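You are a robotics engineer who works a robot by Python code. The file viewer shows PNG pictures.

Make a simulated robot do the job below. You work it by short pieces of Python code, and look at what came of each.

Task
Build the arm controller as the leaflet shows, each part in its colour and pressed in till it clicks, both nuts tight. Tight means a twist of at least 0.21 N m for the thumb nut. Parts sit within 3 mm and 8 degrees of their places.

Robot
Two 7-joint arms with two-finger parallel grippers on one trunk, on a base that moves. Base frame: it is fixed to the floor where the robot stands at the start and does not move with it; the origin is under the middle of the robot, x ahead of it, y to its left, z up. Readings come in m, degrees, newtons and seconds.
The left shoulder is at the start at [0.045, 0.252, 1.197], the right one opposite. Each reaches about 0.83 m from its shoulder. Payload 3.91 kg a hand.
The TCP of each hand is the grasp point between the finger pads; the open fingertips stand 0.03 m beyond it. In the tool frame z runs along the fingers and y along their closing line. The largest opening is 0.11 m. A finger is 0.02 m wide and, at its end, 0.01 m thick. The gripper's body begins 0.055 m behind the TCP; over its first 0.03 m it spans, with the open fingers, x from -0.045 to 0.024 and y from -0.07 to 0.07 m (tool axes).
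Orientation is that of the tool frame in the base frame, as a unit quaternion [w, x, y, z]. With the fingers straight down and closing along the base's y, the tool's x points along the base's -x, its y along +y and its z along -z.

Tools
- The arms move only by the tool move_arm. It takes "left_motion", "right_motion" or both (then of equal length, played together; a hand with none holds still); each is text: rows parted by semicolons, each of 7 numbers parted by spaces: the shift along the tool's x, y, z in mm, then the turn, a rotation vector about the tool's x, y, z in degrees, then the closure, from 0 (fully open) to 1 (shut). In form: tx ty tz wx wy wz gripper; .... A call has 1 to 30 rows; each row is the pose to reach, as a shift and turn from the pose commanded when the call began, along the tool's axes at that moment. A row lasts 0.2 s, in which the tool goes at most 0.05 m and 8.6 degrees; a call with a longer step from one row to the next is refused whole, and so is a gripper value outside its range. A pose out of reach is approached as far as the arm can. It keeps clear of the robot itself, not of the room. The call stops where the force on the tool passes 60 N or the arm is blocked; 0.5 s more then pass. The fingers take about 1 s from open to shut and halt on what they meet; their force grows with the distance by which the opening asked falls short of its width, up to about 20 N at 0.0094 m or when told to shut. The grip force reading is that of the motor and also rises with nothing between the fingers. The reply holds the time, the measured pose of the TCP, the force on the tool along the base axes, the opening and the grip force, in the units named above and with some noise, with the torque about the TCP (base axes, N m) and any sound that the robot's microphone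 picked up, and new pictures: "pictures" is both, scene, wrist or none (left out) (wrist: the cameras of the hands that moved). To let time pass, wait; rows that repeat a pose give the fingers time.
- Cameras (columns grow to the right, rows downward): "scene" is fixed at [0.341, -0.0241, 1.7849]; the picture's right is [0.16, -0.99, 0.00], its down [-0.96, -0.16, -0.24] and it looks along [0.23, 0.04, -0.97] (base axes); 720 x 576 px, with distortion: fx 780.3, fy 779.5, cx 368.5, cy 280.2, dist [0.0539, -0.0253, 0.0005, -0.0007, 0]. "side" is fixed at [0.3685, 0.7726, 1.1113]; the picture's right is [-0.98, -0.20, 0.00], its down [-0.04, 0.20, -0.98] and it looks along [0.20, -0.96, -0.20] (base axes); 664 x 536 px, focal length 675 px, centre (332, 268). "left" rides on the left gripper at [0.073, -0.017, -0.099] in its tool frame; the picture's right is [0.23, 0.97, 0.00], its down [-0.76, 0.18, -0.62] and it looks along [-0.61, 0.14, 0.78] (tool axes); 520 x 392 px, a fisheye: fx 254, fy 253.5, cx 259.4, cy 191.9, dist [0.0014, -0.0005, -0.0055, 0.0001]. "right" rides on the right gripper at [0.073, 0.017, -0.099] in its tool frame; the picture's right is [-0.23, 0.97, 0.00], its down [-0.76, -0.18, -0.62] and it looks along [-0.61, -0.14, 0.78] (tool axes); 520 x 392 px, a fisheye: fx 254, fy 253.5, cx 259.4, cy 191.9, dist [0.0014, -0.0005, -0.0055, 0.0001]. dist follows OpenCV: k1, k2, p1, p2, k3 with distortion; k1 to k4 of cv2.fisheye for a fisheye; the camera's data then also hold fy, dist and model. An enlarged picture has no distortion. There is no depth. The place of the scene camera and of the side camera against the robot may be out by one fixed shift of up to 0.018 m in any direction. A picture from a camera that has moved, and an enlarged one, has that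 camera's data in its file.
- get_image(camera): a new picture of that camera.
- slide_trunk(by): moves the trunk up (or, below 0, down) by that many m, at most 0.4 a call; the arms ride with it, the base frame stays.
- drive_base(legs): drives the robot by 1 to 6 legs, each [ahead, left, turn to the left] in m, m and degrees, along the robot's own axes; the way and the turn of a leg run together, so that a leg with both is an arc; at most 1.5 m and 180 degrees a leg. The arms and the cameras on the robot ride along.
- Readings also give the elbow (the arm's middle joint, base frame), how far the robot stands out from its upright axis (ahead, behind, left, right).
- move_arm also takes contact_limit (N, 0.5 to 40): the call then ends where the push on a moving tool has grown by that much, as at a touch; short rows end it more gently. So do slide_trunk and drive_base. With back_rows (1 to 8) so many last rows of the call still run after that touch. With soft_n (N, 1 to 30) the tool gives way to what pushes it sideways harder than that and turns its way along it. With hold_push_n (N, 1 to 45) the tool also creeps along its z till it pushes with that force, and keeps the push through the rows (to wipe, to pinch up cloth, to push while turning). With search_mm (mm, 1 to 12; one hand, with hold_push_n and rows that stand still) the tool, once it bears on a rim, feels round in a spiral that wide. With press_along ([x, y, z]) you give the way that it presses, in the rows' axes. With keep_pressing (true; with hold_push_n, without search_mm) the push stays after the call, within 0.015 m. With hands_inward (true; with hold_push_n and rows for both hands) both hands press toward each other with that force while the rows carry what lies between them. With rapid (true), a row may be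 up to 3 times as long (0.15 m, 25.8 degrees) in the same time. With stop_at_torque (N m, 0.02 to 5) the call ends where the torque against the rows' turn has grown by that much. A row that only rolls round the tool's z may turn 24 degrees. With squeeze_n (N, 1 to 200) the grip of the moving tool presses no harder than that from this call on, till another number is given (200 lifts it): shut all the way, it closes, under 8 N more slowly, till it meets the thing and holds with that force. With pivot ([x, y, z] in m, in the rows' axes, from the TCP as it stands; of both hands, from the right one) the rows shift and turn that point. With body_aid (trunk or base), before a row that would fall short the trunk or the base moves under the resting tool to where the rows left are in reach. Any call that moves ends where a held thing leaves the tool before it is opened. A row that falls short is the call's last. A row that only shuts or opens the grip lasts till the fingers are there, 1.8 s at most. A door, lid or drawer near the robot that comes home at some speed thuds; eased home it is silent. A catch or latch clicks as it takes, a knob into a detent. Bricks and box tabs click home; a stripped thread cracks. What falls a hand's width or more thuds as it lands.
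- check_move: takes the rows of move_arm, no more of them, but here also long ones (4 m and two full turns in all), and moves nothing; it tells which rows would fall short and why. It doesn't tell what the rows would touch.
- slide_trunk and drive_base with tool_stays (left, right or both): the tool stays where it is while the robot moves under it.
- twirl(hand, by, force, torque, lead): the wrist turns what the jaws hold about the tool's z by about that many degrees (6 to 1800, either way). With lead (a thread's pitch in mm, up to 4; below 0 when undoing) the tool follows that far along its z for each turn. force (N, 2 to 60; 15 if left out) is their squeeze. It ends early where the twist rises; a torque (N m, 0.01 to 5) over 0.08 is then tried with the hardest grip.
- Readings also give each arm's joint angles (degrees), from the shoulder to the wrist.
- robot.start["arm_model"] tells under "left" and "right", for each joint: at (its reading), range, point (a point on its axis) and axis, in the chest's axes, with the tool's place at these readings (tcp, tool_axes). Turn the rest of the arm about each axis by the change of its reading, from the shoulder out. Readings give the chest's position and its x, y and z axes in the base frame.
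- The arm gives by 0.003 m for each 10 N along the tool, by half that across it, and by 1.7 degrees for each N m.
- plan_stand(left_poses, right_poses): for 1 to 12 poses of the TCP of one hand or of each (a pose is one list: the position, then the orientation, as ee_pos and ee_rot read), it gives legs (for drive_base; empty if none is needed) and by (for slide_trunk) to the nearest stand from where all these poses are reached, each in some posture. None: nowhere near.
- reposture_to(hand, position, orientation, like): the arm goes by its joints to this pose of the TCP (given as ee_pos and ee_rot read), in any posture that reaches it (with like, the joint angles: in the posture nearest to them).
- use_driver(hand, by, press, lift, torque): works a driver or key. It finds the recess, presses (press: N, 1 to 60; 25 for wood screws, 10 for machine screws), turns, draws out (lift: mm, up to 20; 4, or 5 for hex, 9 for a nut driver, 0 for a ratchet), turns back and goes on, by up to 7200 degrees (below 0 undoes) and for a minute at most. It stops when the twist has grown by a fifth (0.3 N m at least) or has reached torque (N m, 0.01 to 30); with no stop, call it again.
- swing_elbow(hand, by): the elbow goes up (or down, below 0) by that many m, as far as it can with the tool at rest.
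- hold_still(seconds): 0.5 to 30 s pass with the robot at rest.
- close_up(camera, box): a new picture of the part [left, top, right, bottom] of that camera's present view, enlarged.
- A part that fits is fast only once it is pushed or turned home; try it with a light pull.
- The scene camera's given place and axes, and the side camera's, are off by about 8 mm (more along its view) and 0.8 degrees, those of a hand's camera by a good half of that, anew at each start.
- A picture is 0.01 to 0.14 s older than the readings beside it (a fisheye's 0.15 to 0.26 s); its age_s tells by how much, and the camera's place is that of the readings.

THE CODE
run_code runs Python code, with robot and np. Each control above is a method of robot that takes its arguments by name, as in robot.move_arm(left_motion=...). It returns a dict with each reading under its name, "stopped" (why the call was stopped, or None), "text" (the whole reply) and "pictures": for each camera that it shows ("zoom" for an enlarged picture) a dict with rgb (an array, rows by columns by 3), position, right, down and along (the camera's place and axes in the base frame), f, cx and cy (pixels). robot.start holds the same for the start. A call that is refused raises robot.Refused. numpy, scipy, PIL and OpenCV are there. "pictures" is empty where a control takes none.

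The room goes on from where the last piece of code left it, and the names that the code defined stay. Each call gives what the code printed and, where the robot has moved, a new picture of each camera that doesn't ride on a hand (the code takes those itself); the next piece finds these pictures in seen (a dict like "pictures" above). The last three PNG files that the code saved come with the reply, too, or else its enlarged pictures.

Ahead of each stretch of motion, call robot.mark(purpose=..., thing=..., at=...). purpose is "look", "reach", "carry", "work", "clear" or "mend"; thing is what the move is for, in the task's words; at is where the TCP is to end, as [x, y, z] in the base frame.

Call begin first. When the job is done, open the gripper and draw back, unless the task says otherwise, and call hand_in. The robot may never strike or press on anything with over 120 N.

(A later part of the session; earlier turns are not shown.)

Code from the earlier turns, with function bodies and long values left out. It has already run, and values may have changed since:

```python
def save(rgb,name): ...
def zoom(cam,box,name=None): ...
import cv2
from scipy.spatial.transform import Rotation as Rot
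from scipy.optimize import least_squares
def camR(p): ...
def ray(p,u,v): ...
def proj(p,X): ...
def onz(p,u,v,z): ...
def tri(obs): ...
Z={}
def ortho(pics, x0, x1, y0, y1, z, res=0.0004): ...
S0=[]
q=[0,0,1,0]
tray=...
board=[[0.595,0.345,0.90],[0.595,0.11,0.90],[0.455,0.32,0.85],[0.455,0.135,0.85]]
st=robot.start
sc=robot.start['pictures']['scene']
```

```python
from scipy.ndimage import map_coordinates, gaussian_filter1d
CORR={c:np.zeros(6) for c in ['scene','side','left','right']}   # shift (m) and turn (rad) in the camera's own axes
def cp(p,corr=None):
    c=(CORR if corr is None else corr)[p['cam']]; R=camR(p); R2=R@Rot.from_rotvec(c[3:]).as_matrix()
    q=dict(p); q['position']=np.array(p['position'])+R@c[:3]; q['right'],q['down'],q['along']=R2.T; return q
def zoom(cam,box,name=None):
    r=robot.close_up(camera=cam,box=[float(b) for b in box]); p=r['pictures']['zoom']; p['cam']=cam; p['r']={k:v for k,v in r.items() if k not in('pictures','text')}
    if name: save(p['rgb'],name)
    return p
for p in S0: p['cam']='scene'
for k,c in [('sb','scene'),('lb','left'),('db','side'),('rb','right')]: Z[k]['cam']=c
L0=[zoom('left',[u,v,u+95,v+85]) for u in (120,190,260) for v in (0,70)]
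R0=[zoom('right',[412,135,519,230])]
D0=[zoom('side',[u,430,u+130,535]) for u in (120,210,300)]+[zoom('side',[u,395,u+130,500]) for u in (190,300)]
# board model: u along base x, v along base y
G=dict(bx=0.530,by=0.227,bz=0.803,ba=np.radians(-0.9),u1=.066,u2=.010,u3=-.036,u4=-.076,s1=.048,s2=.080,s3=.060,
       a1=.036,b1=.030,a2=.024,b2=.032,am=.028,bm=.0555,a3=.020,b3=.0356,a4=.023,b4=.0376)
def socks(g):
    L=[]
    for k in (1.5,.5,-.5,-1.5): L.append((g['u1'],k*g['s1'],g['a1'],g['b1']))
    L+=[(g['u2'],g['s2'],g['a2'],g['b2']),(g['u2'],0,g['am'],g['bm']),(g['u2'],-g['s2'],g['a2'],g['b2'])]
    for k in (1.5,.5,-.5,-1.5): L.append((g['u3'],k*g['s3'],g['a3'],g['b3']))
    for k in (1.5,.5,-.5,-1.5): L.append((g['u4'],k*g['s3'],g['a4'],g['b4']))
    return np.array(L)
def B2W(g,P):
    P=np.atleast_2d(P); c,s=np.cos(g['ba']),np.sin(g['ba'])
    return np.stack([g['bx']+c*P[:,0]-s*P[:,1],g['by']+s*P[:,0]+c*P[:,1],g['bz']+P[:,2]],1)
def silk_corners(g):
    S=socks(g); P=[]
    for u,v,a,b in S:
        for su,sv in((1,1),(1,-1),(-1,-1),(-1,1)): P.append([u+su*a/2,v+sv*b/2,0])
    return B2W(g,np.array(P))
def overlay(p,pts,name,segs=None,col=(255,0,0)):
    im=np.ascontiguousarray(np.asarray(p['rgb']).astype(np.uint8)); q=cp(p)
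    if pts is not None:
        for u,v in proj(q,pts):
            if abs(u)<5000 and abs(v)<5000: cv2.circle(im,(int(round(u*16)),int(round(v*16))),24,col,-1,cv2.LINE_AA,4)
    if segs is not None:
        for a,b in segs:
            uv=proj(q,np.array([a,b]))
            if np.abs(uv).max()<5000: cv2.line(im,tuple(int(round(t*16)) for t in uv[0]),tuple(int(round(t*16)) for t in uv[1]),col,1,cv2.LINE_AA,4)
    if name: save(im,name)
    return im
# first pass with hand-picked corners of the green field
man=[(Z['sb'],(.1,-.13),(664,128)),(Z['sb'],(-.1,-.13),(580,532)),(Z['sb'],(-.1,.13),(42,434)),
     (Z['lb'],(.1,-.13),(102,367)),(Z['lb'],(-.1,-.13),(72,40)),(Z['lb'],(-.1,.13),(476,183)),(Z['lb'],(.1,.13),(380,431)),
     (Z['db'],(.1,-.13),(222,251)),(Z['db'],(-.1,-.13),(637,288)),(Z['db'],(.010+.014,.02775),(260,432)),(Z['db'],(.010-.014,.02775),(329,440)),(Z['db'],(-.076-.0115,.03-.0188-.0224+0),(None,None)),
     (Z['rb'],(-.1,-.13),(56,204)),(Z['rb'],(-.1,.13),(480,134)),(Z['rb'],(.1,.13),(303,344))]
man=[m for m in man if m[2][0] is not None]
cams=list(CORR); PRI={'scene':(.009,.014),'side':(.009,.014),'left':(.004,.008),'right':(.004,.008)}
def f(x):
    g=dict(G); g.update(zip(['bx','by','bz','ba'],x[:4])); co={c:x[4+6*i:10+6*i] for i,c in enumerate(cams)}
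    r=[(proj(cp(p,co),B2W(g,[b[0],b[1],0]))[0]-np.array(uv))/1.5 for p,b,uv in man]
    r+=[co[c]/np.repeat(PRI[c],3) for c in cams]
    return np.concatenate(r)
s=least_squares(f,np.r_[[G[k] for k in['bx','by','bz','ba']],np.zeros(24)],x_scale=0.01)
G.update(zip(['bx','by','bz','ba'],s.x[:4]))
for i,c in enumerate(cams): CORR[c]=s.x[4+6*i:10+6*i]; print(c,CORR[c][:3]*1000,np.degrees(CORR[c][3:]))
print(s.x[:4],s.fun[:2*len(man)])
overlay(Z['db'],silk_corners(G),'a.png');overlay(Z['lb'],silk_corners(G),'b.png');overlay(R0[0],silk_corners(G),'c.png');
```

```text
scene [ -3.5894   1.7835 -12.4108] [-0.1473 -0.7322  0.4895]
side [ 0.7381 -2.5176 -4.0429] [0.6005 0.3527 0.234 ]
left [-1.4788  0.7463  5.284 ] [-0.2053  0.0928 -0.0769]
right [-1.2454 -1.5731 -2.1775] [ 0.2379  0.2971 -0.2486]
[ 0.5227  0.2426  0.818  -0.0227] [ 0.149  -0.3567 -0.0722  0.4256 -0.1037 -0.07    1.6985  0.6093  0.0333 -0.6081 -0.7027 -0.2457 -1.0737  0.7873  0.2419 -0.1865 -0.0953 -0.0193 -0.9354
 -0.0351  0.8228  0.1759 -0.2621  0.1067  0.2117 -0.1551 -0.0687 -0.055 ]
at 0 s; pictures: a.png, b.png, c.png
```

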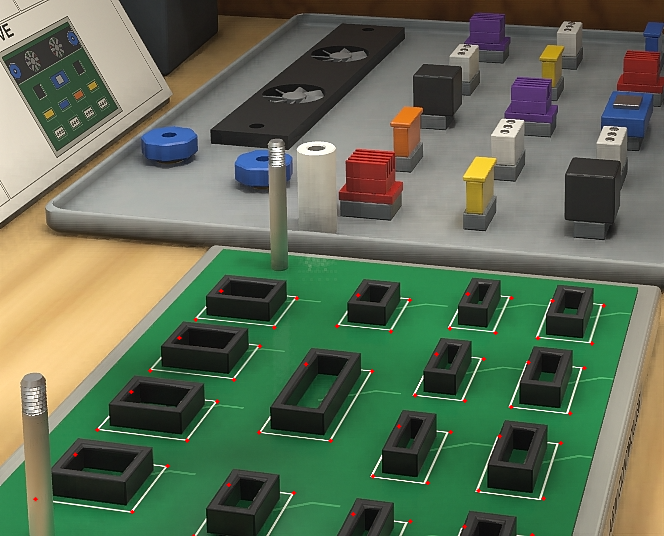

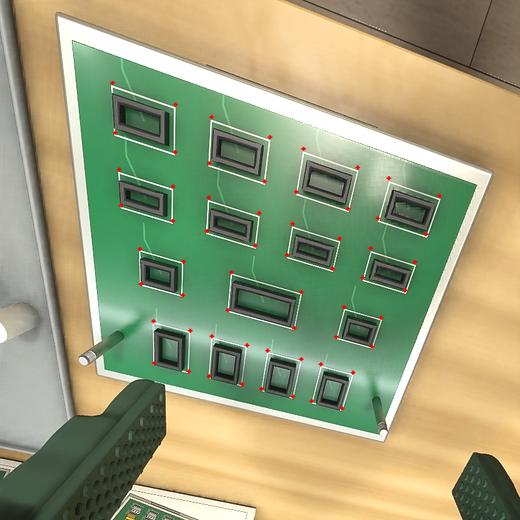

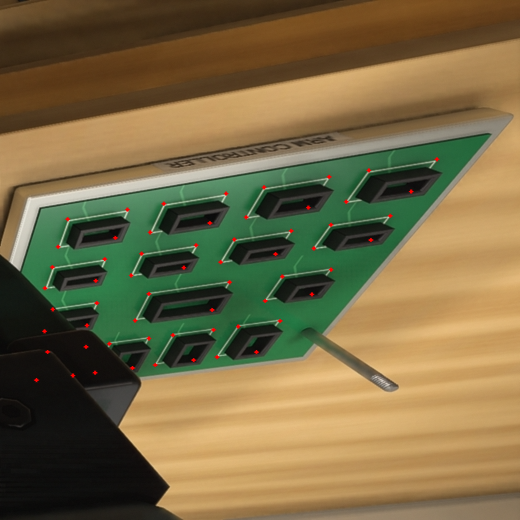

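```python
def silk_segs(g):
    C=silk_corners(g).reshape(-1,4,3); return np.stack([C,np.roll(C,-1,1)],2).reshape(-1,2,3)
def find_ridges(p,segs,search_mm=2.0,n=4):
    q=cp(p); im=np.asarray(p['rgb']).astype(float); h,w=im.shape[:2]; out=[]
    for i,(a,b) in enumerate(segs):
        t=(b-a)/np.linalg.norm(b-a); nrm=np.array([-t[1],t[0],0])
        if ((a-q['position'])@q['along'])<0.03: continue
        for s in np.linspace(.15,.85,n):
            X=a+(b-a)*s; off=np.arange(-search_mm-1.2,search_mm+1.2001,0.05)/1000
            P=X[None,None]+off[:,None,None]*nrm+np.linspace(-.0012,.0012,5)[None,:,None]*t
            uv=proj(q,P.reshape(-1,3))
            if uv[:,0].min()<1 or uv[:,1].min()<1 or uv[:,0].max()>w-2 or uv[:,1].max()>h-2: continue
            col=np.stack([map_coordinates(im[...,c],[uv[:,1],uv[:,0]],order=1).reshape(len(off),5).mean(1) for c in range(3)],1)
            I=gaussian_filter1d(col[:,0],4); k=22
            resp=I[k:-k]-np.maximum(I[:-2*k],I[2*k:]); j=np.argmax(resp)
            if resp[j]<18 or j==0 or j==len(resp)-1: continue
            j+=k
            gl=col[j-k];gr=col[j+k]
            if not(gl[1]>gl[0]+6 and gr[1]>gr[0]+6 and min(gl[1],gr[1])>0.7*max(gl[1],gr[1])): continue
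            seg=I[j-k:j+k+1]-np.linspace(I[j-k],I[j+k],2*k+1); seg=np.clip(seg-0.4*seg.max(),0,None)
            o=(off[j-k:j+k+1]*seg).sum()/seg.sum()
            out.append((i,)+tuple(proj(q,X+o*nrm)[0]))
    return np.array(out).reshape(-1,3)
def line_res(q,segs,ob):
    idx=ob[:,0].astype(int); A=proj(q,segs[idx,0]);B=proj(q,segs[idx,1]); d=B-A; d/=np.linalg.norm(d,axis=1)[:,None]
    e=ob[:,1:3]-A; return e[:,0]*d[:,1]-e[:,1]*d[:,0]
GK=['bx','by','bz','ba','u1','u2','u3','s1','s2','a1','b1','a2','b2','am','bm','a3','b3','a4','b4']
pics=[p for p in S0]+L0+R0+D0
for it in range(2):
    OB=[(p,find_ridges(p,silk_segs(G),2.0 if it==0 else 1.0)) for p in pics]; OB=[o for o in OB if len(o[1])>3]
    def f(x):
        g=dict(G); g.update(zip(GK,x[:len(GK)])); y=x[len(GK):]; co={c:y[6*i:6+6*i] for i,c in enumerate(cams)}
        sg=silk_segs(g)
        r=[line_res(cp(p,co),sg,ob)/0.5 for p,ob in OB]
        r+=[co[c]/np.repeat(PRI[c],3) for c in cams]
        return np.concatenate(r)
    s=least_squares(f,np.r_[[G[k] for k in GK],np.concatenate([CORR[c] for c in cams])],x_scale=0.01,loss='soft_l1')
    G.update(zip(GK,s.x)); y=s.x[len(GK):]
    for i,c in enumerate(cams): CORR[c]=y[6*i:6+6*i]
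for c in cams: print(c,CORR[c][:3]*1000,np.degrees(CORR[c][3:]))
print({k:round(v*1000,2) for k,v in G.items()})
for p,ob in OB:
    e=line_res(cp(p),silk_segs(G),ob); print(p['cam'],len(ob),round(np.median(np.abs(e)),2),round(np.abs(e).max(),1))
Z['dfl']=zoom('side',[190,130,320,270],'a.png'); Z['dfr']=zoom('side',[490,150,600,250],'b.png'); Z['sfl']=zoom('scene',[90,180,210,276],'c.png')
```

```text
scene [ -8.0424  -7.9955 -13.2156] [-0.5868 -0.442   0.4433]
side [-1.6512 -5.9942 -1.6448] [0.2461 0.3136 0.1653]
left [-0.3195 -0.9267  8.6068] [-0.3613 -0.1584 -0.2733]
right [-2.3761 -1.2561 -2.0214] [ 0.0592  0.2884 -0.1494]
{'bx': np.float64(526.19), 'by': np.float64(242.82), 'bz': np.float64(817.88), 'ba': np.float64(-24.07), 'u1': np.float64(65.01), 'u2': np.float64(8.91), 'u3': np.float64(-36.1), 'u4': -76.0, 's1': np.float64(47.98), 's2': np.float64(80.04), 's3': 60.0, 'a1': np.float64(35.6), 'b1': np.float64(29.47), 'a2': np.float64(23.41), 'b2': np.float64(31.53), 'am': np.float64(27.42), 'bm': np.float64(55.15), 'a3': np.float64(19.4), 'b3': np.float64(35.42), 'a4': np.float64(22.4), 'b4': np.float64(37.37)}
scene 42 0.12 0.5
scene 29 0.14 0.9
scene 7 0.13 0.2
scene 81 0.11 0.9
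scene 60 0.12 1.0
left 66 0.08 1.4
left 25 0.15 0.4
left 89 0.09 0.6
left 39 0.12 0.5
left 52 0.14 0.5
left 20 0.24 0.3
right 129 0.05 0.3
side 33 0.08 0.3
side 68 0.06 0.5
side 62 0.03 0.5
side 47 0.05 0.4
side 48 0.03 0.4
at 0 s; pictures: a.png, b.png, c.png
```

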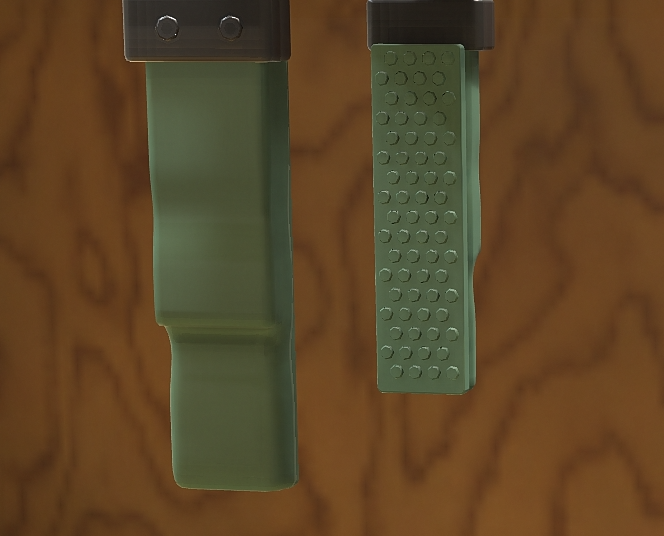

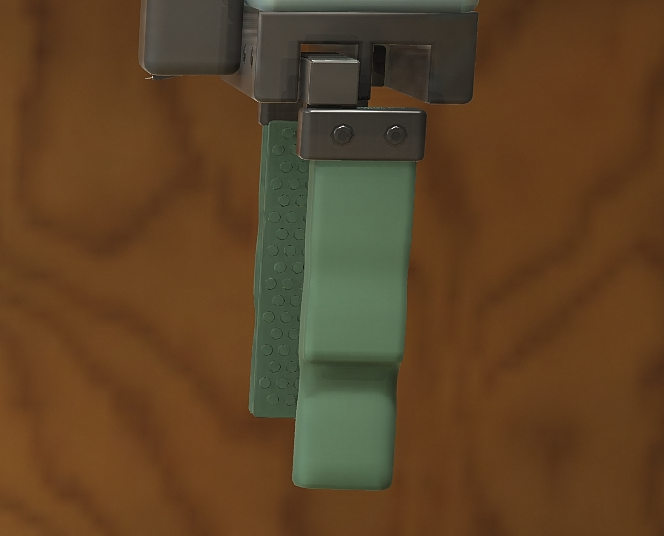

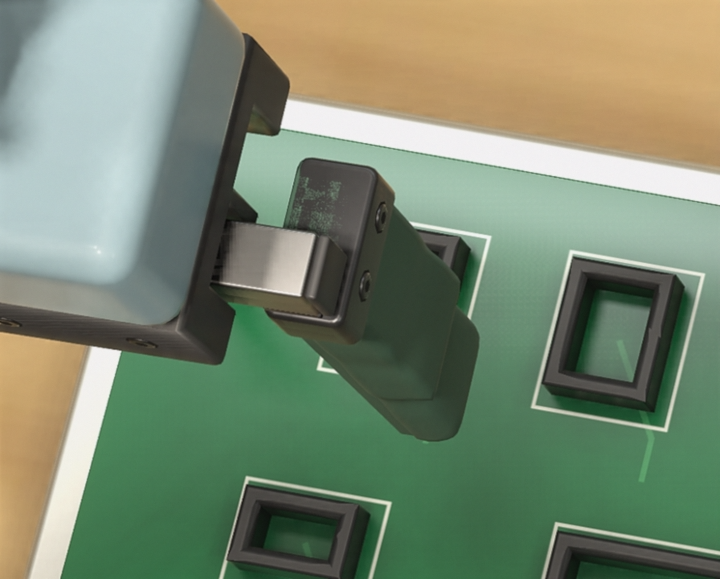

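```python
print(Z['dfl']['r'])
def q2R(q): return Rot.from_quat([q[1],q[2],q[3],q[0]]).as_matrix()
def tcp(r,h): return np.array(r[h+'_ee_pos']),q2R(r[h+'_ee_rot']),r[h+'_width']
def finger_segs(r,h):
    p,R,w=tcp(r,h); S=[]
    for s in(1,-1):
        c=[[.01,s*w/2,-.04],[.01,s*w/2,.03],[-.01,s*w/2,.03],[-.01,s*w/2,-.04]]
        c=p+np.array(c)@R.T
        S+=[(c[0],c[1]),(c[1],c[2]),(c[2],c[3])]
    return S
a=overlay(Z['dfl'],None,None,finger_segs(st,'left'));b=overlay(Z['dfr'],None,None,finger_segs(st,'right'))
save(np.hstack([a,b]),'a.png')
Z['lf1']=zoom('left',[85,110,185,235]);Z['lf2']=zoom('left',[325,150,435,275])
Z['rf1']=zoom('right',[100,155,210,275]);Z['rf2']=zoom('right',[335,115,445,235])
save(np.hstack([overlay(Z[k],None,None,finger_segs(st,'left')) for k in('lf1','lf2')]),'b.png')
save(np.hstack([overlay(Z[k],None,None,finger_segs(st,'right')) for k in('rf1','rf2')]),'c.png')
```

```text
{'stopped': None, '3.83 times; it has an f, cx and cy of its own': ''}
at 0 s; pictures: a.png, b.png, c.png
```

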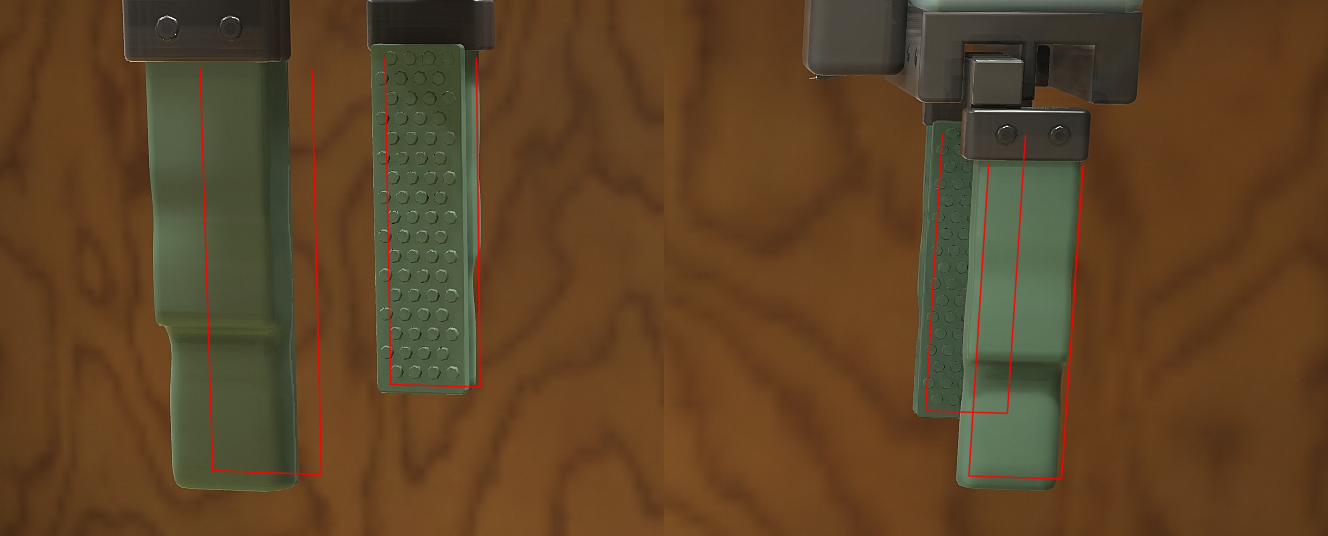

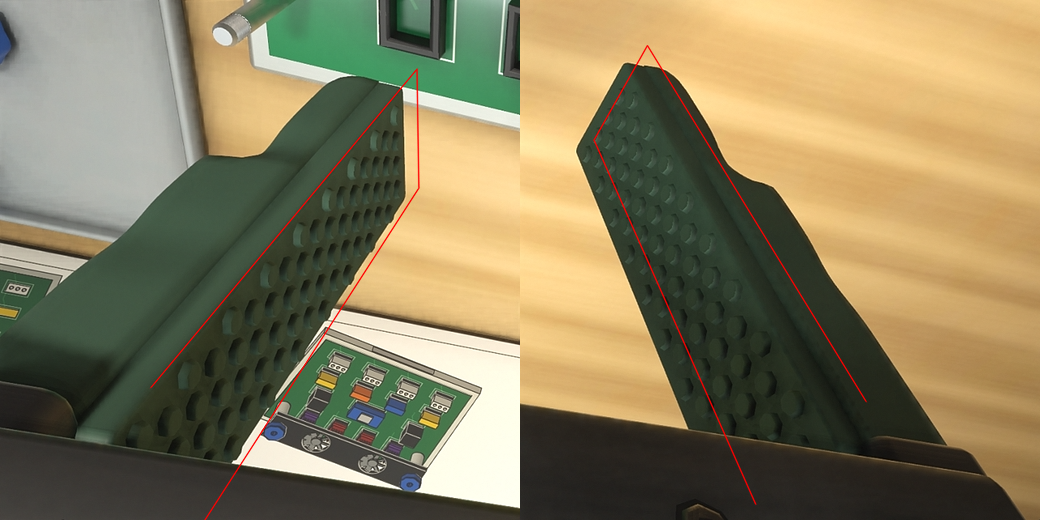

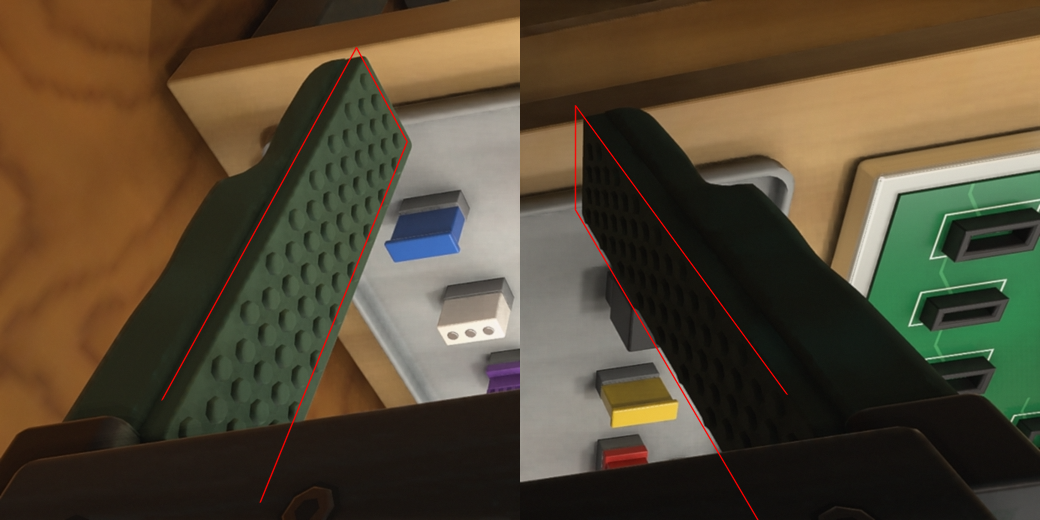

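```python
r=robot.get_image(camera='right'); print(r['text'])
HS=[]
for i in range(3):
    r=robot.hold_still(seconds=0.5); HS.append(r); print(r['left_ee_pos'],r['left_ee_rot'],r['right_ee_pos'],r['right_ee_rot'],r['right_width'],r['right_wrist_force'])
    p=robot.get_image(camera='right')['pictures']['right']; print('   ',p['position'],p['along'],p['right'])
print(r['text'])
```

```text
taken
[0.5206, 0.2927, 1.0685] [0.001, 0.0, 1.0, 0.0] [0.2736, -0.1222, 1.0223] [0.002, -0.001, 1.0, 0.0] 0.1101 [-0.2, 0.2, 0.2]
    [ 0.201 -0.103  1.121] [ 0.6074 -0.1412 -0.7817] [0.2278 0.9737 0.0011]
[0.5206, 0.2927, 1.0685] [0.001, 0.0, 1.0, 0.0] [0.2736, -0.1222, 1.0223] [0.002, -0.001, 1.0, 0.0] 0.1101 [0.2, -0.2, -0.5]
    [ 0.2009 -0.103   1.1209] [ 0.6074 -0.1413 -0.7818] [0.2278 0.9737 0.001 ]
[0.5206, 0.2927, 1.0685] [0.001, 0.0, 1.0, 0.0] [0.2736, -0.1222, 1.0222] [0.002, -0.001, 1.0, 0.0] 0.1101 [1.0, 0.0, -0.8]
    [ 0.2009 -0.103   1.1209] [ 0.6074 -0.1413 -0.7818] [0.2278 0.9737 0.001 ]
clock: 1.5
left_ee_pos: [0.5206, 0.2927, 1.0685]
left_ee_rot: [0.001, 0.0, 1.0, 0.0]
left_wrist_force: [0.6, -0.1, 0.2]
left_mean force: [-0.15, 0.58, 0.05]
left_moment: [0.02, -0.02, 0.0]
left_width: 0.1099
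left_gripper_force: 0.1
left_joint angles: [101.7, 47.4, -67.8, 93.8, -94.7, 106.4, -135.4]
left_elbow: [0.2896, 0.4752, 1.1729]
right_ee_pos: [0.2736, -0.1222, 1.0222]
right_ee_rot: [0.002, -0.001, 1.0, 0.0]
right_wrist_force: [1.0, 0.0, -0.8]
right_mean force: [-0.34, 0.07, -0.48]
right_moment: [0.01, 0.01, 0.03]
right_width: 0.1101
right_gripper_force: 0.0
right_joint angles: [168.1, 10.5, -140.6, 142.5, -60.0, 31.7, -92.7]
right_elbow: [0.2387, -0.2933, 1.4663]
trunk travel left (down, up): [-0.454, 0.06]
robot x, y, heading: [0.0015, -0.0004, -0.0]
stands out: [0.574, 0.28, 0.555, 0.372]
chest position: [0.027, 0.0001, 1.2038]
chest axes: [[0.9402, 0.0, -0.3406], [0.0, 1.0, 0.0], [0.3406, 0.0, 0.9402]]
at 2 s; pictures: scene, side
```

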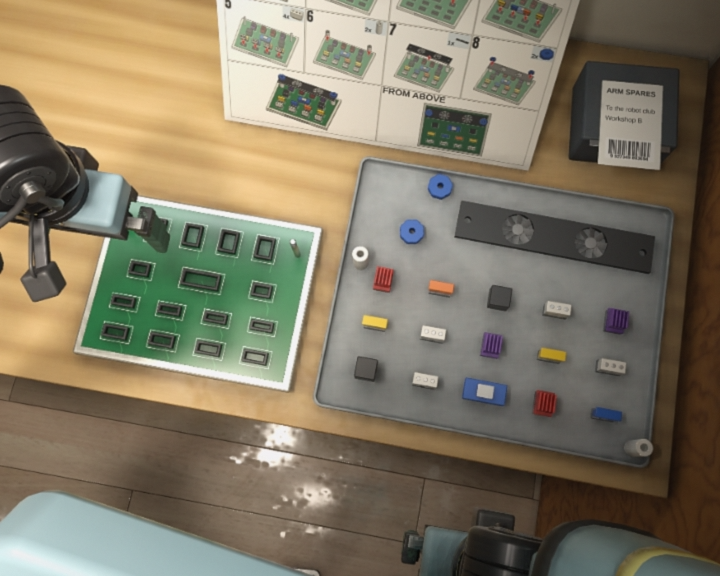

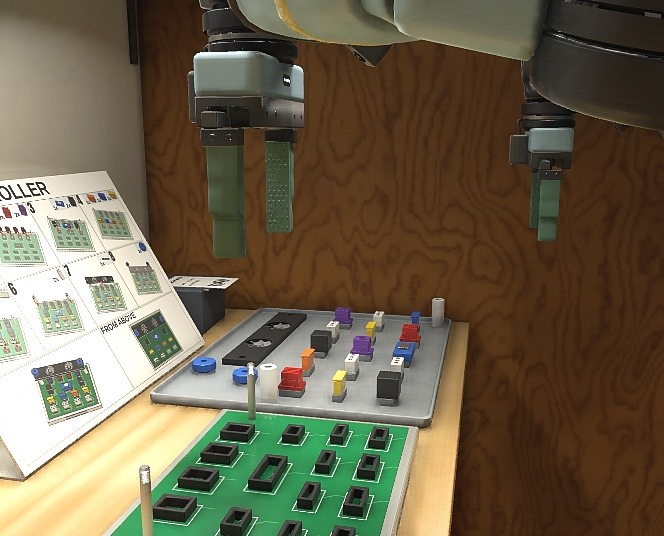

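```python
FP=[(Z['dfl'],st,'left',(-1,-1),(378,392)),(Z['dfl'],st,'left',(1,-1),(466,391)),(Z['dfl'],st,'left',(1,1),(298,486)),(Z['dfr'],st,'right',(-1,-1),(255,416)),
    (Z['lf1'],st,'left',(1,-1),(402,86)),(Z['lf1'],st,'left',(-1,-1),(405,197)),(Z['lf2'],st,'left',(1,1),(106,62)),(Z['lf2'],st,'left',(-1,1),(56,150)),
    (Z['rf1'],st,'right',(1,-1),(364,54)),(Z['rf1'],st,'right',(-1,-1),(412,144)),(Z['rf2'],st,'right',(1,1),(64,113)),(Z['rf2'],st,'right',(-1,1),(63,212))]
FG=np.array([.0095,.030,0.0])
def fpt(r,h,sg,fg):
    p,R,w=tcp(r,h); return p+R@np.array([sg[0]*fg[0],sg[1]*(w/2+fg[2]),fg[1]])
G.update(u1=.065,u2=.009,u3=-.036,s1=.048,s2=.080)
GK=['bx','by','bz','ba']
def f(x):
    g=dict(G); g.update(zip(GK,x[:4])); y=x[4:28]; fg=x[28:31]; co={c:y[6*i:6+6*i] for i,c in enumerate(cams)}
    sg=silk_segs(g)
    r=[(proj(cp(p,co),fpt(rr,h,s_,fg))[0]-np.array(uv))/2 for p,rr,h,s_,uv in FP]
    r+=[line_res(cp(p,co),sg,ob)/0.7 for p,ob in OB]
    r+=[co[c]/np.repeat(PRI[c],3) for c in cams]+[(fg-[.0095,.030,0])/[.001,.001,.0005]]
    return np.concatenate(r)
s=least_squares(f,np.r_[[G[k] for k in GK],np.concatenate([CORR[c] for c in cams]),FG],x_scale=0.01,loss='soft_l1')
G.update(zip(GK,s.x)); y=s.x[4:28]; FG=s.x[28:31]
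for i,c in enumerate(cams): CORR[c]=y[6*i:6+6*i]; print(c,CORR[c][:3]*1000,np.degrees(CORR[c][3:]))
print(s.x[:4],FG); print(s.fun[:24]*2)
print(np.sqrt(np.diag(np.linalg.inv(s.jac.T@s.jac)))[:4]*1000)
DT=[zoom('side',[u,v,u+112,v+90]) for (u,v) in ((180,335),(260,330),(340,330),(270,290),(350,285),(185,295))]
save(np.vstack([np.hstack([DT[1]['rgb'],DT[2]['rgb']]),np.hstack([DT[3]['rgb'],DT[4]['rgb']])]),'a.png')
```

```text
scene [ -9.2382  -6.5313 -15.78  ] [-0.6096 -0.4876  0.129 ]
side [ 4.7604 -7.3375 -3.7539] [0.2495 0.0149 0.0892]
left [ 1.9717 -2.5558  4.9459] [-0.3293 -0.0196 -0.561 ]
right [-4.0448 -1.6401 -4.8915] [ 0.0556  0.5116 -0.3821]
[ 0.5222  0.2442  0.8197 -0.0185] [0.0098 0.03   0.0011]
[-0.0253 -1.7619 -1.5337  1.9073 -1.6608 -2.8055 -0.1561  1.3033  0.871  -0.6795  0.1217  0.2878  1.6529  0.0657  1.7054  0.8187 -0.5126 -1.9372 -0.8361
 -1.6815 -1.9657  0.5034 -2.2695  0.8457]
[0.2598 0.3156 1.0232 1.0663]
at 2 s; pictures: a.png
```

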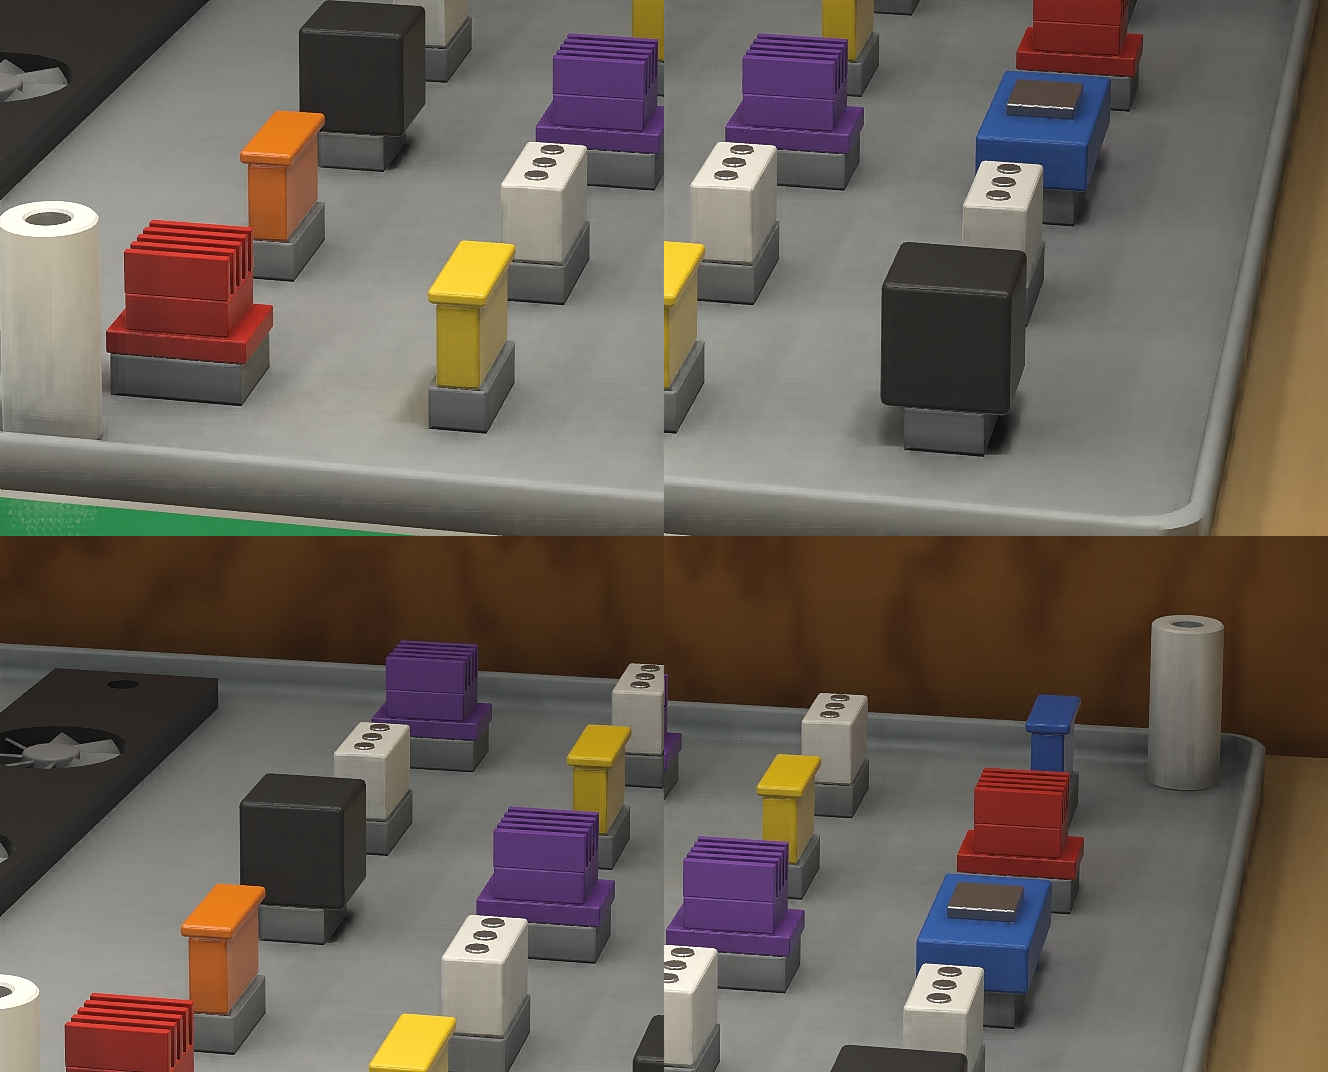

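```python
def so(c,r,x1=0.74,y1=0.08):
    u,v=proj(S0[10],[x1-r*0.0004,y1-c*0.0004,0.81])[0]; return (cp(S0[10]),u,v)
def D(i,u,v): return (cp(DT[i]),u,v)
print('term screws',tri([so(371,544),D(1,536,174)]),tri([so(416,545),D(1,552,149)]))
print('term2',tri([so(368,696),D(2,998-664,195)]),tri([so(939,556),D(4,827-664,714-536)]))
print('yellow cap',tri([so(167,525),D(1,429,290)]),tri([so(166,553),D(1,484,295)]),tri([so(244,526),D(1,462,241)]))
print('red fin top',tri([so(184,360),D(1,125,250)]),tri([so(183,414),D(1,228,256)]))
print('black top',tri([so(170,658),D(2,882-664,283)]),tri([so(169,721),D(2,1009-664,290)]))
print('module chip',tri([so(555,682),D(2,1007-664,106)]),'module top',tri([so(513,669),D(2,977-664,132)]))
print('spacer top',tri([so(122,327),D(1,48,218)]),tri([so(1073,789),D(4,1187-664,624-536)]))
print('bar hole',tri([so(1021,174),D(3,123,684-536)]))
# bottoms of nests: intersect with vertical planes
def ony(o,y):
    a,d=ray(*o); return a+d*(y-a[1])/d[1]
def col(name,i,y,pts): print(name,[ony(D(i,*p),y)[[0,2]].round(4) for p in pts])
save(np.hstack([DT[0]['rgb'],DT[5]['rgb']]),'a.png')
```

```text
term screws (array([ 0.5106, -0.0519,  0.8311]), [0.0, 0.0]) (array([ 0.5102, -0.0697,  0.831 ]), [0.0, 0.0])
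term2 (array([ 0.4505, -0.0507,  0.8308]), [0.1, 0.1]) (array([ 0.5061, -0.2772,  0.8307]), [0.4, 0.4])
yellow cap (array([0.5178, 0.0291, 0.8335]), [0.0, 0.0]) (array([0.5067, 0.0295, 0.8335]), [0.1, 0.1]) (array([ 0.5173, -0.0014,  0.8331]), [0.2, 0.2])
red fin top (array([0.5828, 0.0223, 0.8348]), [0.1, 0.1]) (array([0.5612, 0.0226, 0.8352]), [0.2, 0.2])
black top (array([0.4648, 0.0277, 0.8384]), [0.2, 0.2]) (array([0.4397, 0.0281, 0.839 ]), [0.0, 0.0])
module chip (array([ 0.4565, -0.1255,  0.8267]), [0.2, 0.2]) module top (array([ 0.4618, -0.1088,  0.8254]), [0.1, 0.1])
spacer top (array([0.5919, 0.0459, 0.8493]), [0.1, 0.1]) (array([ 0.412 , -0.3246,  0.8492]), [0.1, 0.1])
bar hole (array([ 0.6624, -0.3147,  0.8125]), [0.1, 0.1])
at 2 s; pictures: a.png
```

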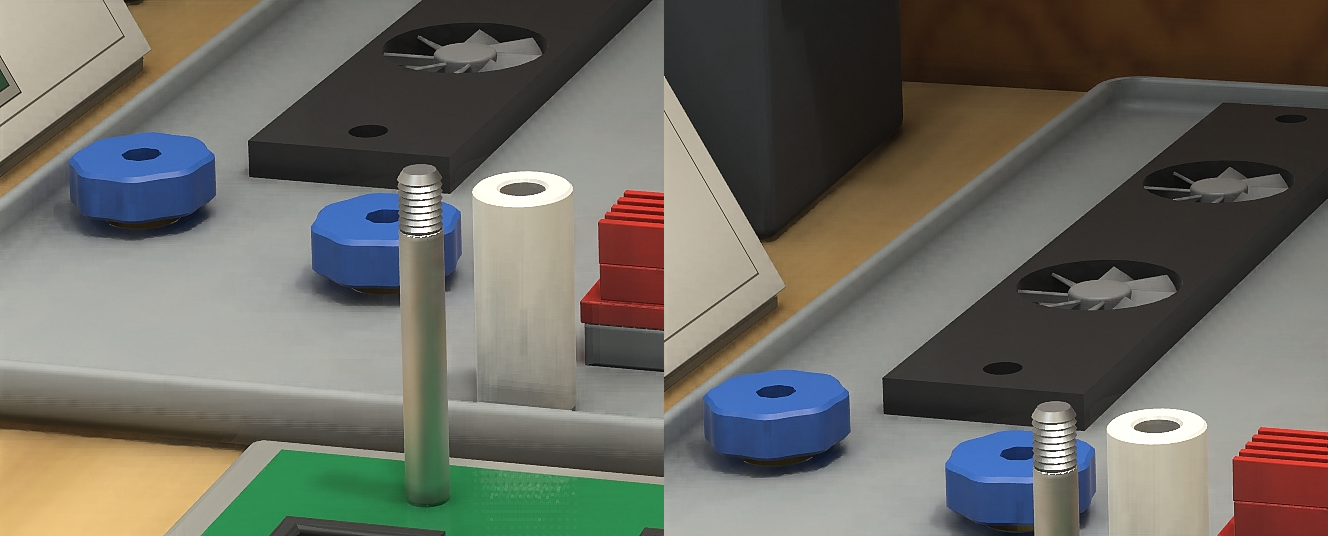

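```python
col('red: fin top, fin low, plate top, plate bottom, nest bottom',1,0.0225,[(125,250),(228,256),(126,294),(126,330),(107,333),(246,341),(107,351),(246,361),(111,393),(242,403)])
col('yellow: cap top, cap bottom, body, nest top, nest bottom',1,0.0293,[(429,290),(484,295),(429,302),(484,306),(438,386),(479,388),(429,389),(486,393),(429,428),(486,432)])
col('black',2,0.028,[(218,283),(345,290),(217,405),(344,413)]); col('black nest',2,0.027,[(241,448),(320,454)])
col('term',1,-0.046,[(502,186),(563,190),(502,260),(563,263),(502,299),(565,302)])
col('module',2,-0.109,[(313,132),(423,135),(423,191)])
print('nuts',tri([so(345,52),D(0,141,154)]),tri([so(276,222),D(0,384,216)]))
print('bar hole',tri([so(450,155),D(0,368,131)]))
print('bar corners',tri([so(420,93),D(0,248,141)]),tri([so(416,217),D(0,450,157)]))
col('bar',0,-0.073,[(248,141),(249,177)])
col('nut',0,-0.043,[(69,165),(216,165),(141,154)]); col('nut front',0,-0.027,[(143,180),(143,222)]);col('nut boss',0,-0.036,[(143,231)])
col('spacer',0,0.0459,[(472,190),(574,190)]);col('spacer hole',0,0.0459,[(499,189),(547,189)])
print('stud top',tri([so((749),148,0.67,0.42),D(0,420,169)]))
col('stud',0,0.1295,[(420,169),(398,180),(442,180),(400,235),(444,235),(407,500),(450,500)])
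print('stud L',tri([(cp(Z['lb']),384,431),(cp(Z['db']),33,376)]))
save(D0[4]['rgb'],'a.png'); save(L0[3]['rgb'],'b.png')
```

```text
red: fin top, fin low, plate top, plate bottom, nest bottom [array([0.5829, 0.8349]), array([0.5611, 0.8351]), array([0.5828, 0.8253]), array([0.5829, 0.8175]), array([0.587 , 0.8165]), array([0.5575, 0.8171]), array([0.5871, 0.8126]), array([0.5575, 0.8128]), array([0.5864, 0.8035]), array([0.5585, 0.8036])]
yellow: cap top, cap bottom, body, nest top, nest bottom [array([0.5178, 0.8336]), array([0.5066, 0.8334]), array([0.5178, 0.831 ]), array([0.5066, 0.831 ]), array([0.516 , 0.8134]), array([0.5076, 0.8136]), array([0.5178, 0.8126]), array([0.5061, 0.8127]), array([0.5178, 0.8042]), array([0.5061, 0.8043])]
black [array([0.4649, 0.8385]), array([0.4397, 0.8389]), array([0.4648, 0.8129]), array([0.4395, 0.8133])]
black nest [array([0.46  , 0.8038]), array([0.4442, 0.8039])]
term [array([0.5171, 0.8299]), array([0.5036, 0.8299]), array([0.517 , 0.8128]), array([0.5035, 0.8132]), array([0.517 , 0.8038]), array([0.503 , 0.8042])]
module [array([0.4618, 0.8253]), array([0.4365, 0.8263]), array([0.4362, 0.8128])]
nuts (array([ 0.7098, -0.0419,  0.8186]), [0.1, 0.1]) (array([ 0.6421, -0.0141,  0.8185]), [0.1, 0.1])
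bar hole (array([ 0.6706, -0.0844,  0.8125]), [0.1, 0.1])
bar corners (array([ 0.6957, -0.0723,  0.8124]), [0.0, 0.0]) (array([ 0.6458, -0.0707,  0.8124]), [0.0, 0.0])
bar [array([0.6961, 0.8121]), array([0.6961, 0.8032])]
nut [array([0.7279, 0.8143]), array([0.6922, 0.8168]), array([0.7102, 0.8181])]
nut front [array([0.7032, 0.8179]), array([0.7036, 0.808 ])]
nut boss [array([0.7075, 0.8024])]
spacer [array([0.6023, 0.8482]), array([0.5811, 0.8497])]
spacer hole [array([0.5967, 0.8488]), array([0.5867, 0.8495])]
stud top (array([0.5851, 0.1278, 0.8819]), [0.1, 0.1])
stud [array([0.5844, 0.8826]), array([0.5886, 0.8802]), array([0.5804, 0.8808]), array([0.5885, 0.8699]), array([0.5803, 0.8705]), array([0.5885, 0.8196]), array([0.5804, 0.8203])]
stud L (array([0.5885, 0.3582, 0.8821]), [0.6, 0.6])
at 2 s; pictures: a.png, b.png
```

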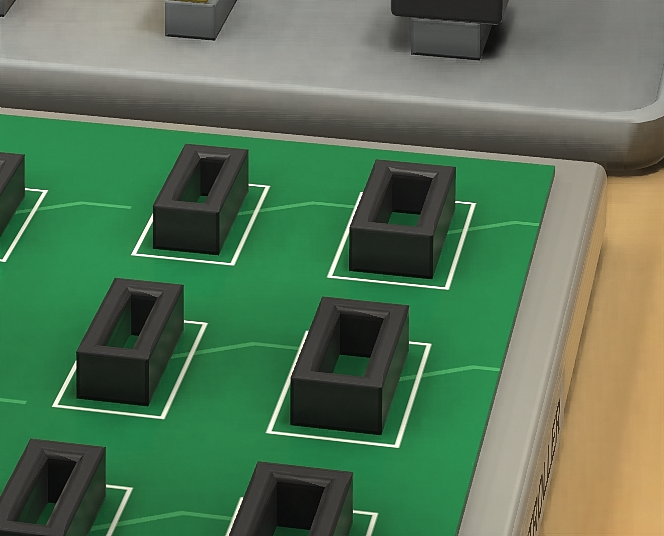

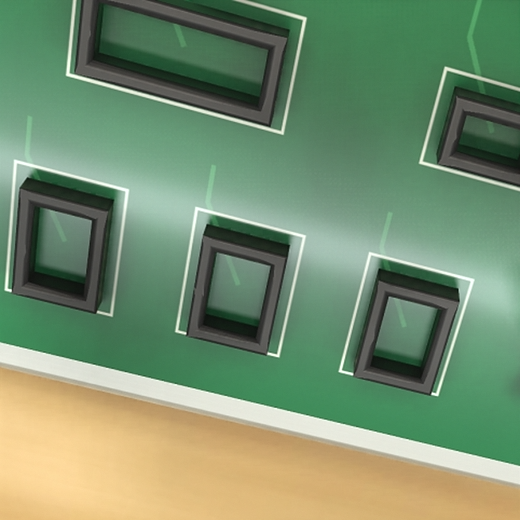

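```python
KIND={'H':dict(top=.0313,a=.0218,b=.0210),'K':dict(top=.035,a=.026,b=.026),'F':dict(top=.0297,a=.0115,b=.031),'T':dict(top=.0262,a=.014,b=.030),'M':dict(top=.0217,a=.026,b=.052)}
SLOT={'red1':('H',1,2),'orange':('F',1,1),'black1':('K',1,0),'white1':('T',1,-1),'purple1':('H',1,-2),
      'yellow1':('F',0,2),'white2':('T',0,1),'purple2':('H',0,0),'yellow2':('F',0,-1),'white3':('T',0,-2),
      'black2':('K',-1,2),'white4':('T',-1,1),'module':('M',-1,0),'red2':('H',-1,-1),'bluefuse':('F',-1,-2)}
T=dict(tx=0.5089,ty=-0.1358,tz=0.8037,ta=np.radians(-1.15),px=.060,py=.075)
def slot(n,T=T):
    k,i,j=SLOT[n]; c,s=np.cos(T['ta']),np.sin(T['ta']); u,v=i*T['px'],j*T['py']
    return np.array([T['tx']+c*u-s*v,T['ty']+s*u+c*v,T['tz']+KIND[k]['top']])
def patch(pics,c,yaw,hu,hv,res=0.00015):
    us=np.arange(hu,-hu-1e-9,-res); vs=np.arange(hv,-hv-1e-9,-res); U,V=np.meshgrid(us,vs,indexing='ij'); cs,sn=np.cos(yaw),np.sin(yaw)
    P=np.stack([c[0]+cs*U.ravel()-sn*V.ravel(),c[1]+sn*U.ravel()+cs*V.ravel(),np.full(U.size,c[2])],1)
    out=np.zeros(U.shape+(3,),np.uint8); best=np.zeros(U.shape)
    for p in pics:
        uv=proj(cp(p),P).reshape(U.shape+(2,)).astype(np.float32); h,w=p['rgb'].shape[:2]
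        m=np.minimum(np.minimum(uv[...,0],w-1-uv[...,0]),np.minimum(uv[...,1],h-1-uv[...,1]))
        if m.max()<=0: continue
        im=cv2.remap(np.asarray(p['rgb']).astype(np.uint8),uv[...,0],uv[...,1],cv2.INTER_LINEAR); s=m>best; out[s]=im[s]; best[s]=m[s]
    return out
def boxed(im,a,b,res=0.00015,col=(0,255,255)):
    im=im.copy(); h,w=im.shape[:2]; cy,cx=(h-1)/2,(w-1)/2
    for su in(1,-1):
        for sv in(1,-1):
            x=cx+sv*b/2/res; y=cy+su*a/2/res
            P=lambda x,y:(int(round(x*16)),int(round(y*16)))
            cv2.line(im,P(x,y),P(x+sv*14,y),col,1,cv2.LINE_AA,4); cv2.line(im,P(x,y),P(x,y+su*14),col,1,cv2.LINE_AA,4)
    return im
names=list(SLOT)
def sheet(pics,T=T):
    rows=[]
    for i in range(3):
        rows.append(np.hstack([boxed(patch(pics,slot(n,T),T['ta'],.021,.03 if j==2 else .021),KIND[SLOT[n][0]]['a'],KIND[SLOT[n][0]]['b']) for j,n in enumerate(names[5*i:5*i+5])]))
    return np.vstack(rows)
save(sheet(S0),'a.png')
```

```text
at 2 s; pictures: a.png
```

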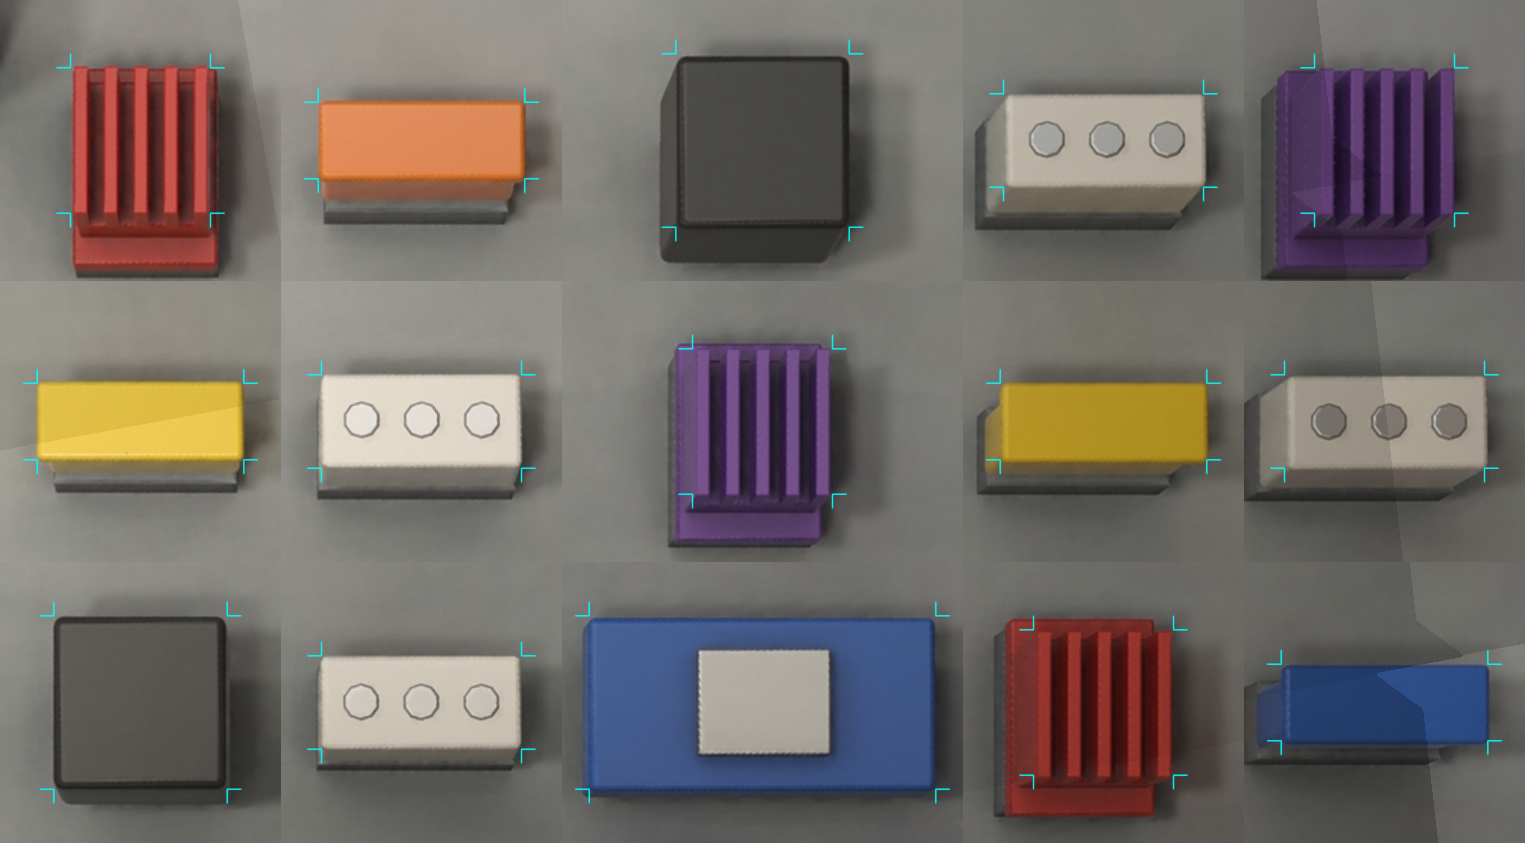

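```python
def Rdown(yaw): return Rot.from_euler('z',yaw,degrees=True).as_matrix()@np.diag([-1.,1,-1])
def R2q(R):
    q=Rot.from_matrix(R).as_quat(); return [q[3],q[0],q[1],q[2]]
need=[([0.572,0.015,0.84],0),([0.452,0.015,0.84],0),([0.566,-0.287,0.84],0),([0.446,-0.285,0.84],0),([0.412,-0.325,0.85],-90),([0.71,-0.042,0.835],0),([0.666,-0.2,0.835],-90),
      ([0.589,0.359,0.95],0),([0.589,0.359,0.87],0),([0.448,0.335,0.85],0),([0.445,0.155,0.85],0),([0.587,0.244,0.93],-90)]
def test(bx,by,h,need=need):
    Rb=Rot.from_euler('z',h,degrees=True).as_matrix()
    P=[list(Rb.T@(np.array(p)-[bx,by,0]))+R2q(Rb.T@Rdown(y)) for p,y in need]
    P=[[float(round(v,4)) for v in p] for p in P]
    try: return robot.plan_stand(right_poses=P)['text'].replace('\n',' ')
    except Exception as e: return str(e)
for c in [(0.075,0.225,15),(0.1,0.25,15),(0.1,0.25,0),(0.1,0.28,0),(0.1,0.25,10),(0.08,0.25,20),(0.12,0.27,10),(0.1,0.3,10),(0.1,0.22,25)]:
    print(c,test(*c))
print(tri([(cp(dict(sc,cam='scene')),529,170),(cp(dict(st['pictures']['side'],cam='side')),205,347)]))
print(onz(cp(dict(sc,cam='scene')),225,120,0.807))
```

```text
(0.075, 0.225, 15) legs: [[0.075, 0.0, 0.0]] by: 0.0
(0.1, 0.25, 15) legs: [] by: 0.0
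(0.1, 0.25, 0) legs: [[0.075, 0.0, 0.0]] by: 0.0
(0.1, 0.28, 0) legs: [[0.075, 0.0, 0.0]] by: 0.0
(0.1, 0.25, 10) legs: [[0.0, 0.0, 15.0]] by: 0.0
(0.08, 0.25, 20) legs: [[0.0, 0.0, 15.0]] by: 0.0
(0.12, 0.27, 10) legs: [] by: 0.0
(0.1, 0.3, 10) legs: [[0.0, 0.0, 15.0]] by: 0.0
(0.1, 0.22, 25) legs: [] by: 0.0
(array([ 0.7573, -0.1582,  0.7983]), [1.1, 1.1])
[0.7607 0.2629 0.807 ]
at 2 s; pictures: scene, side
```

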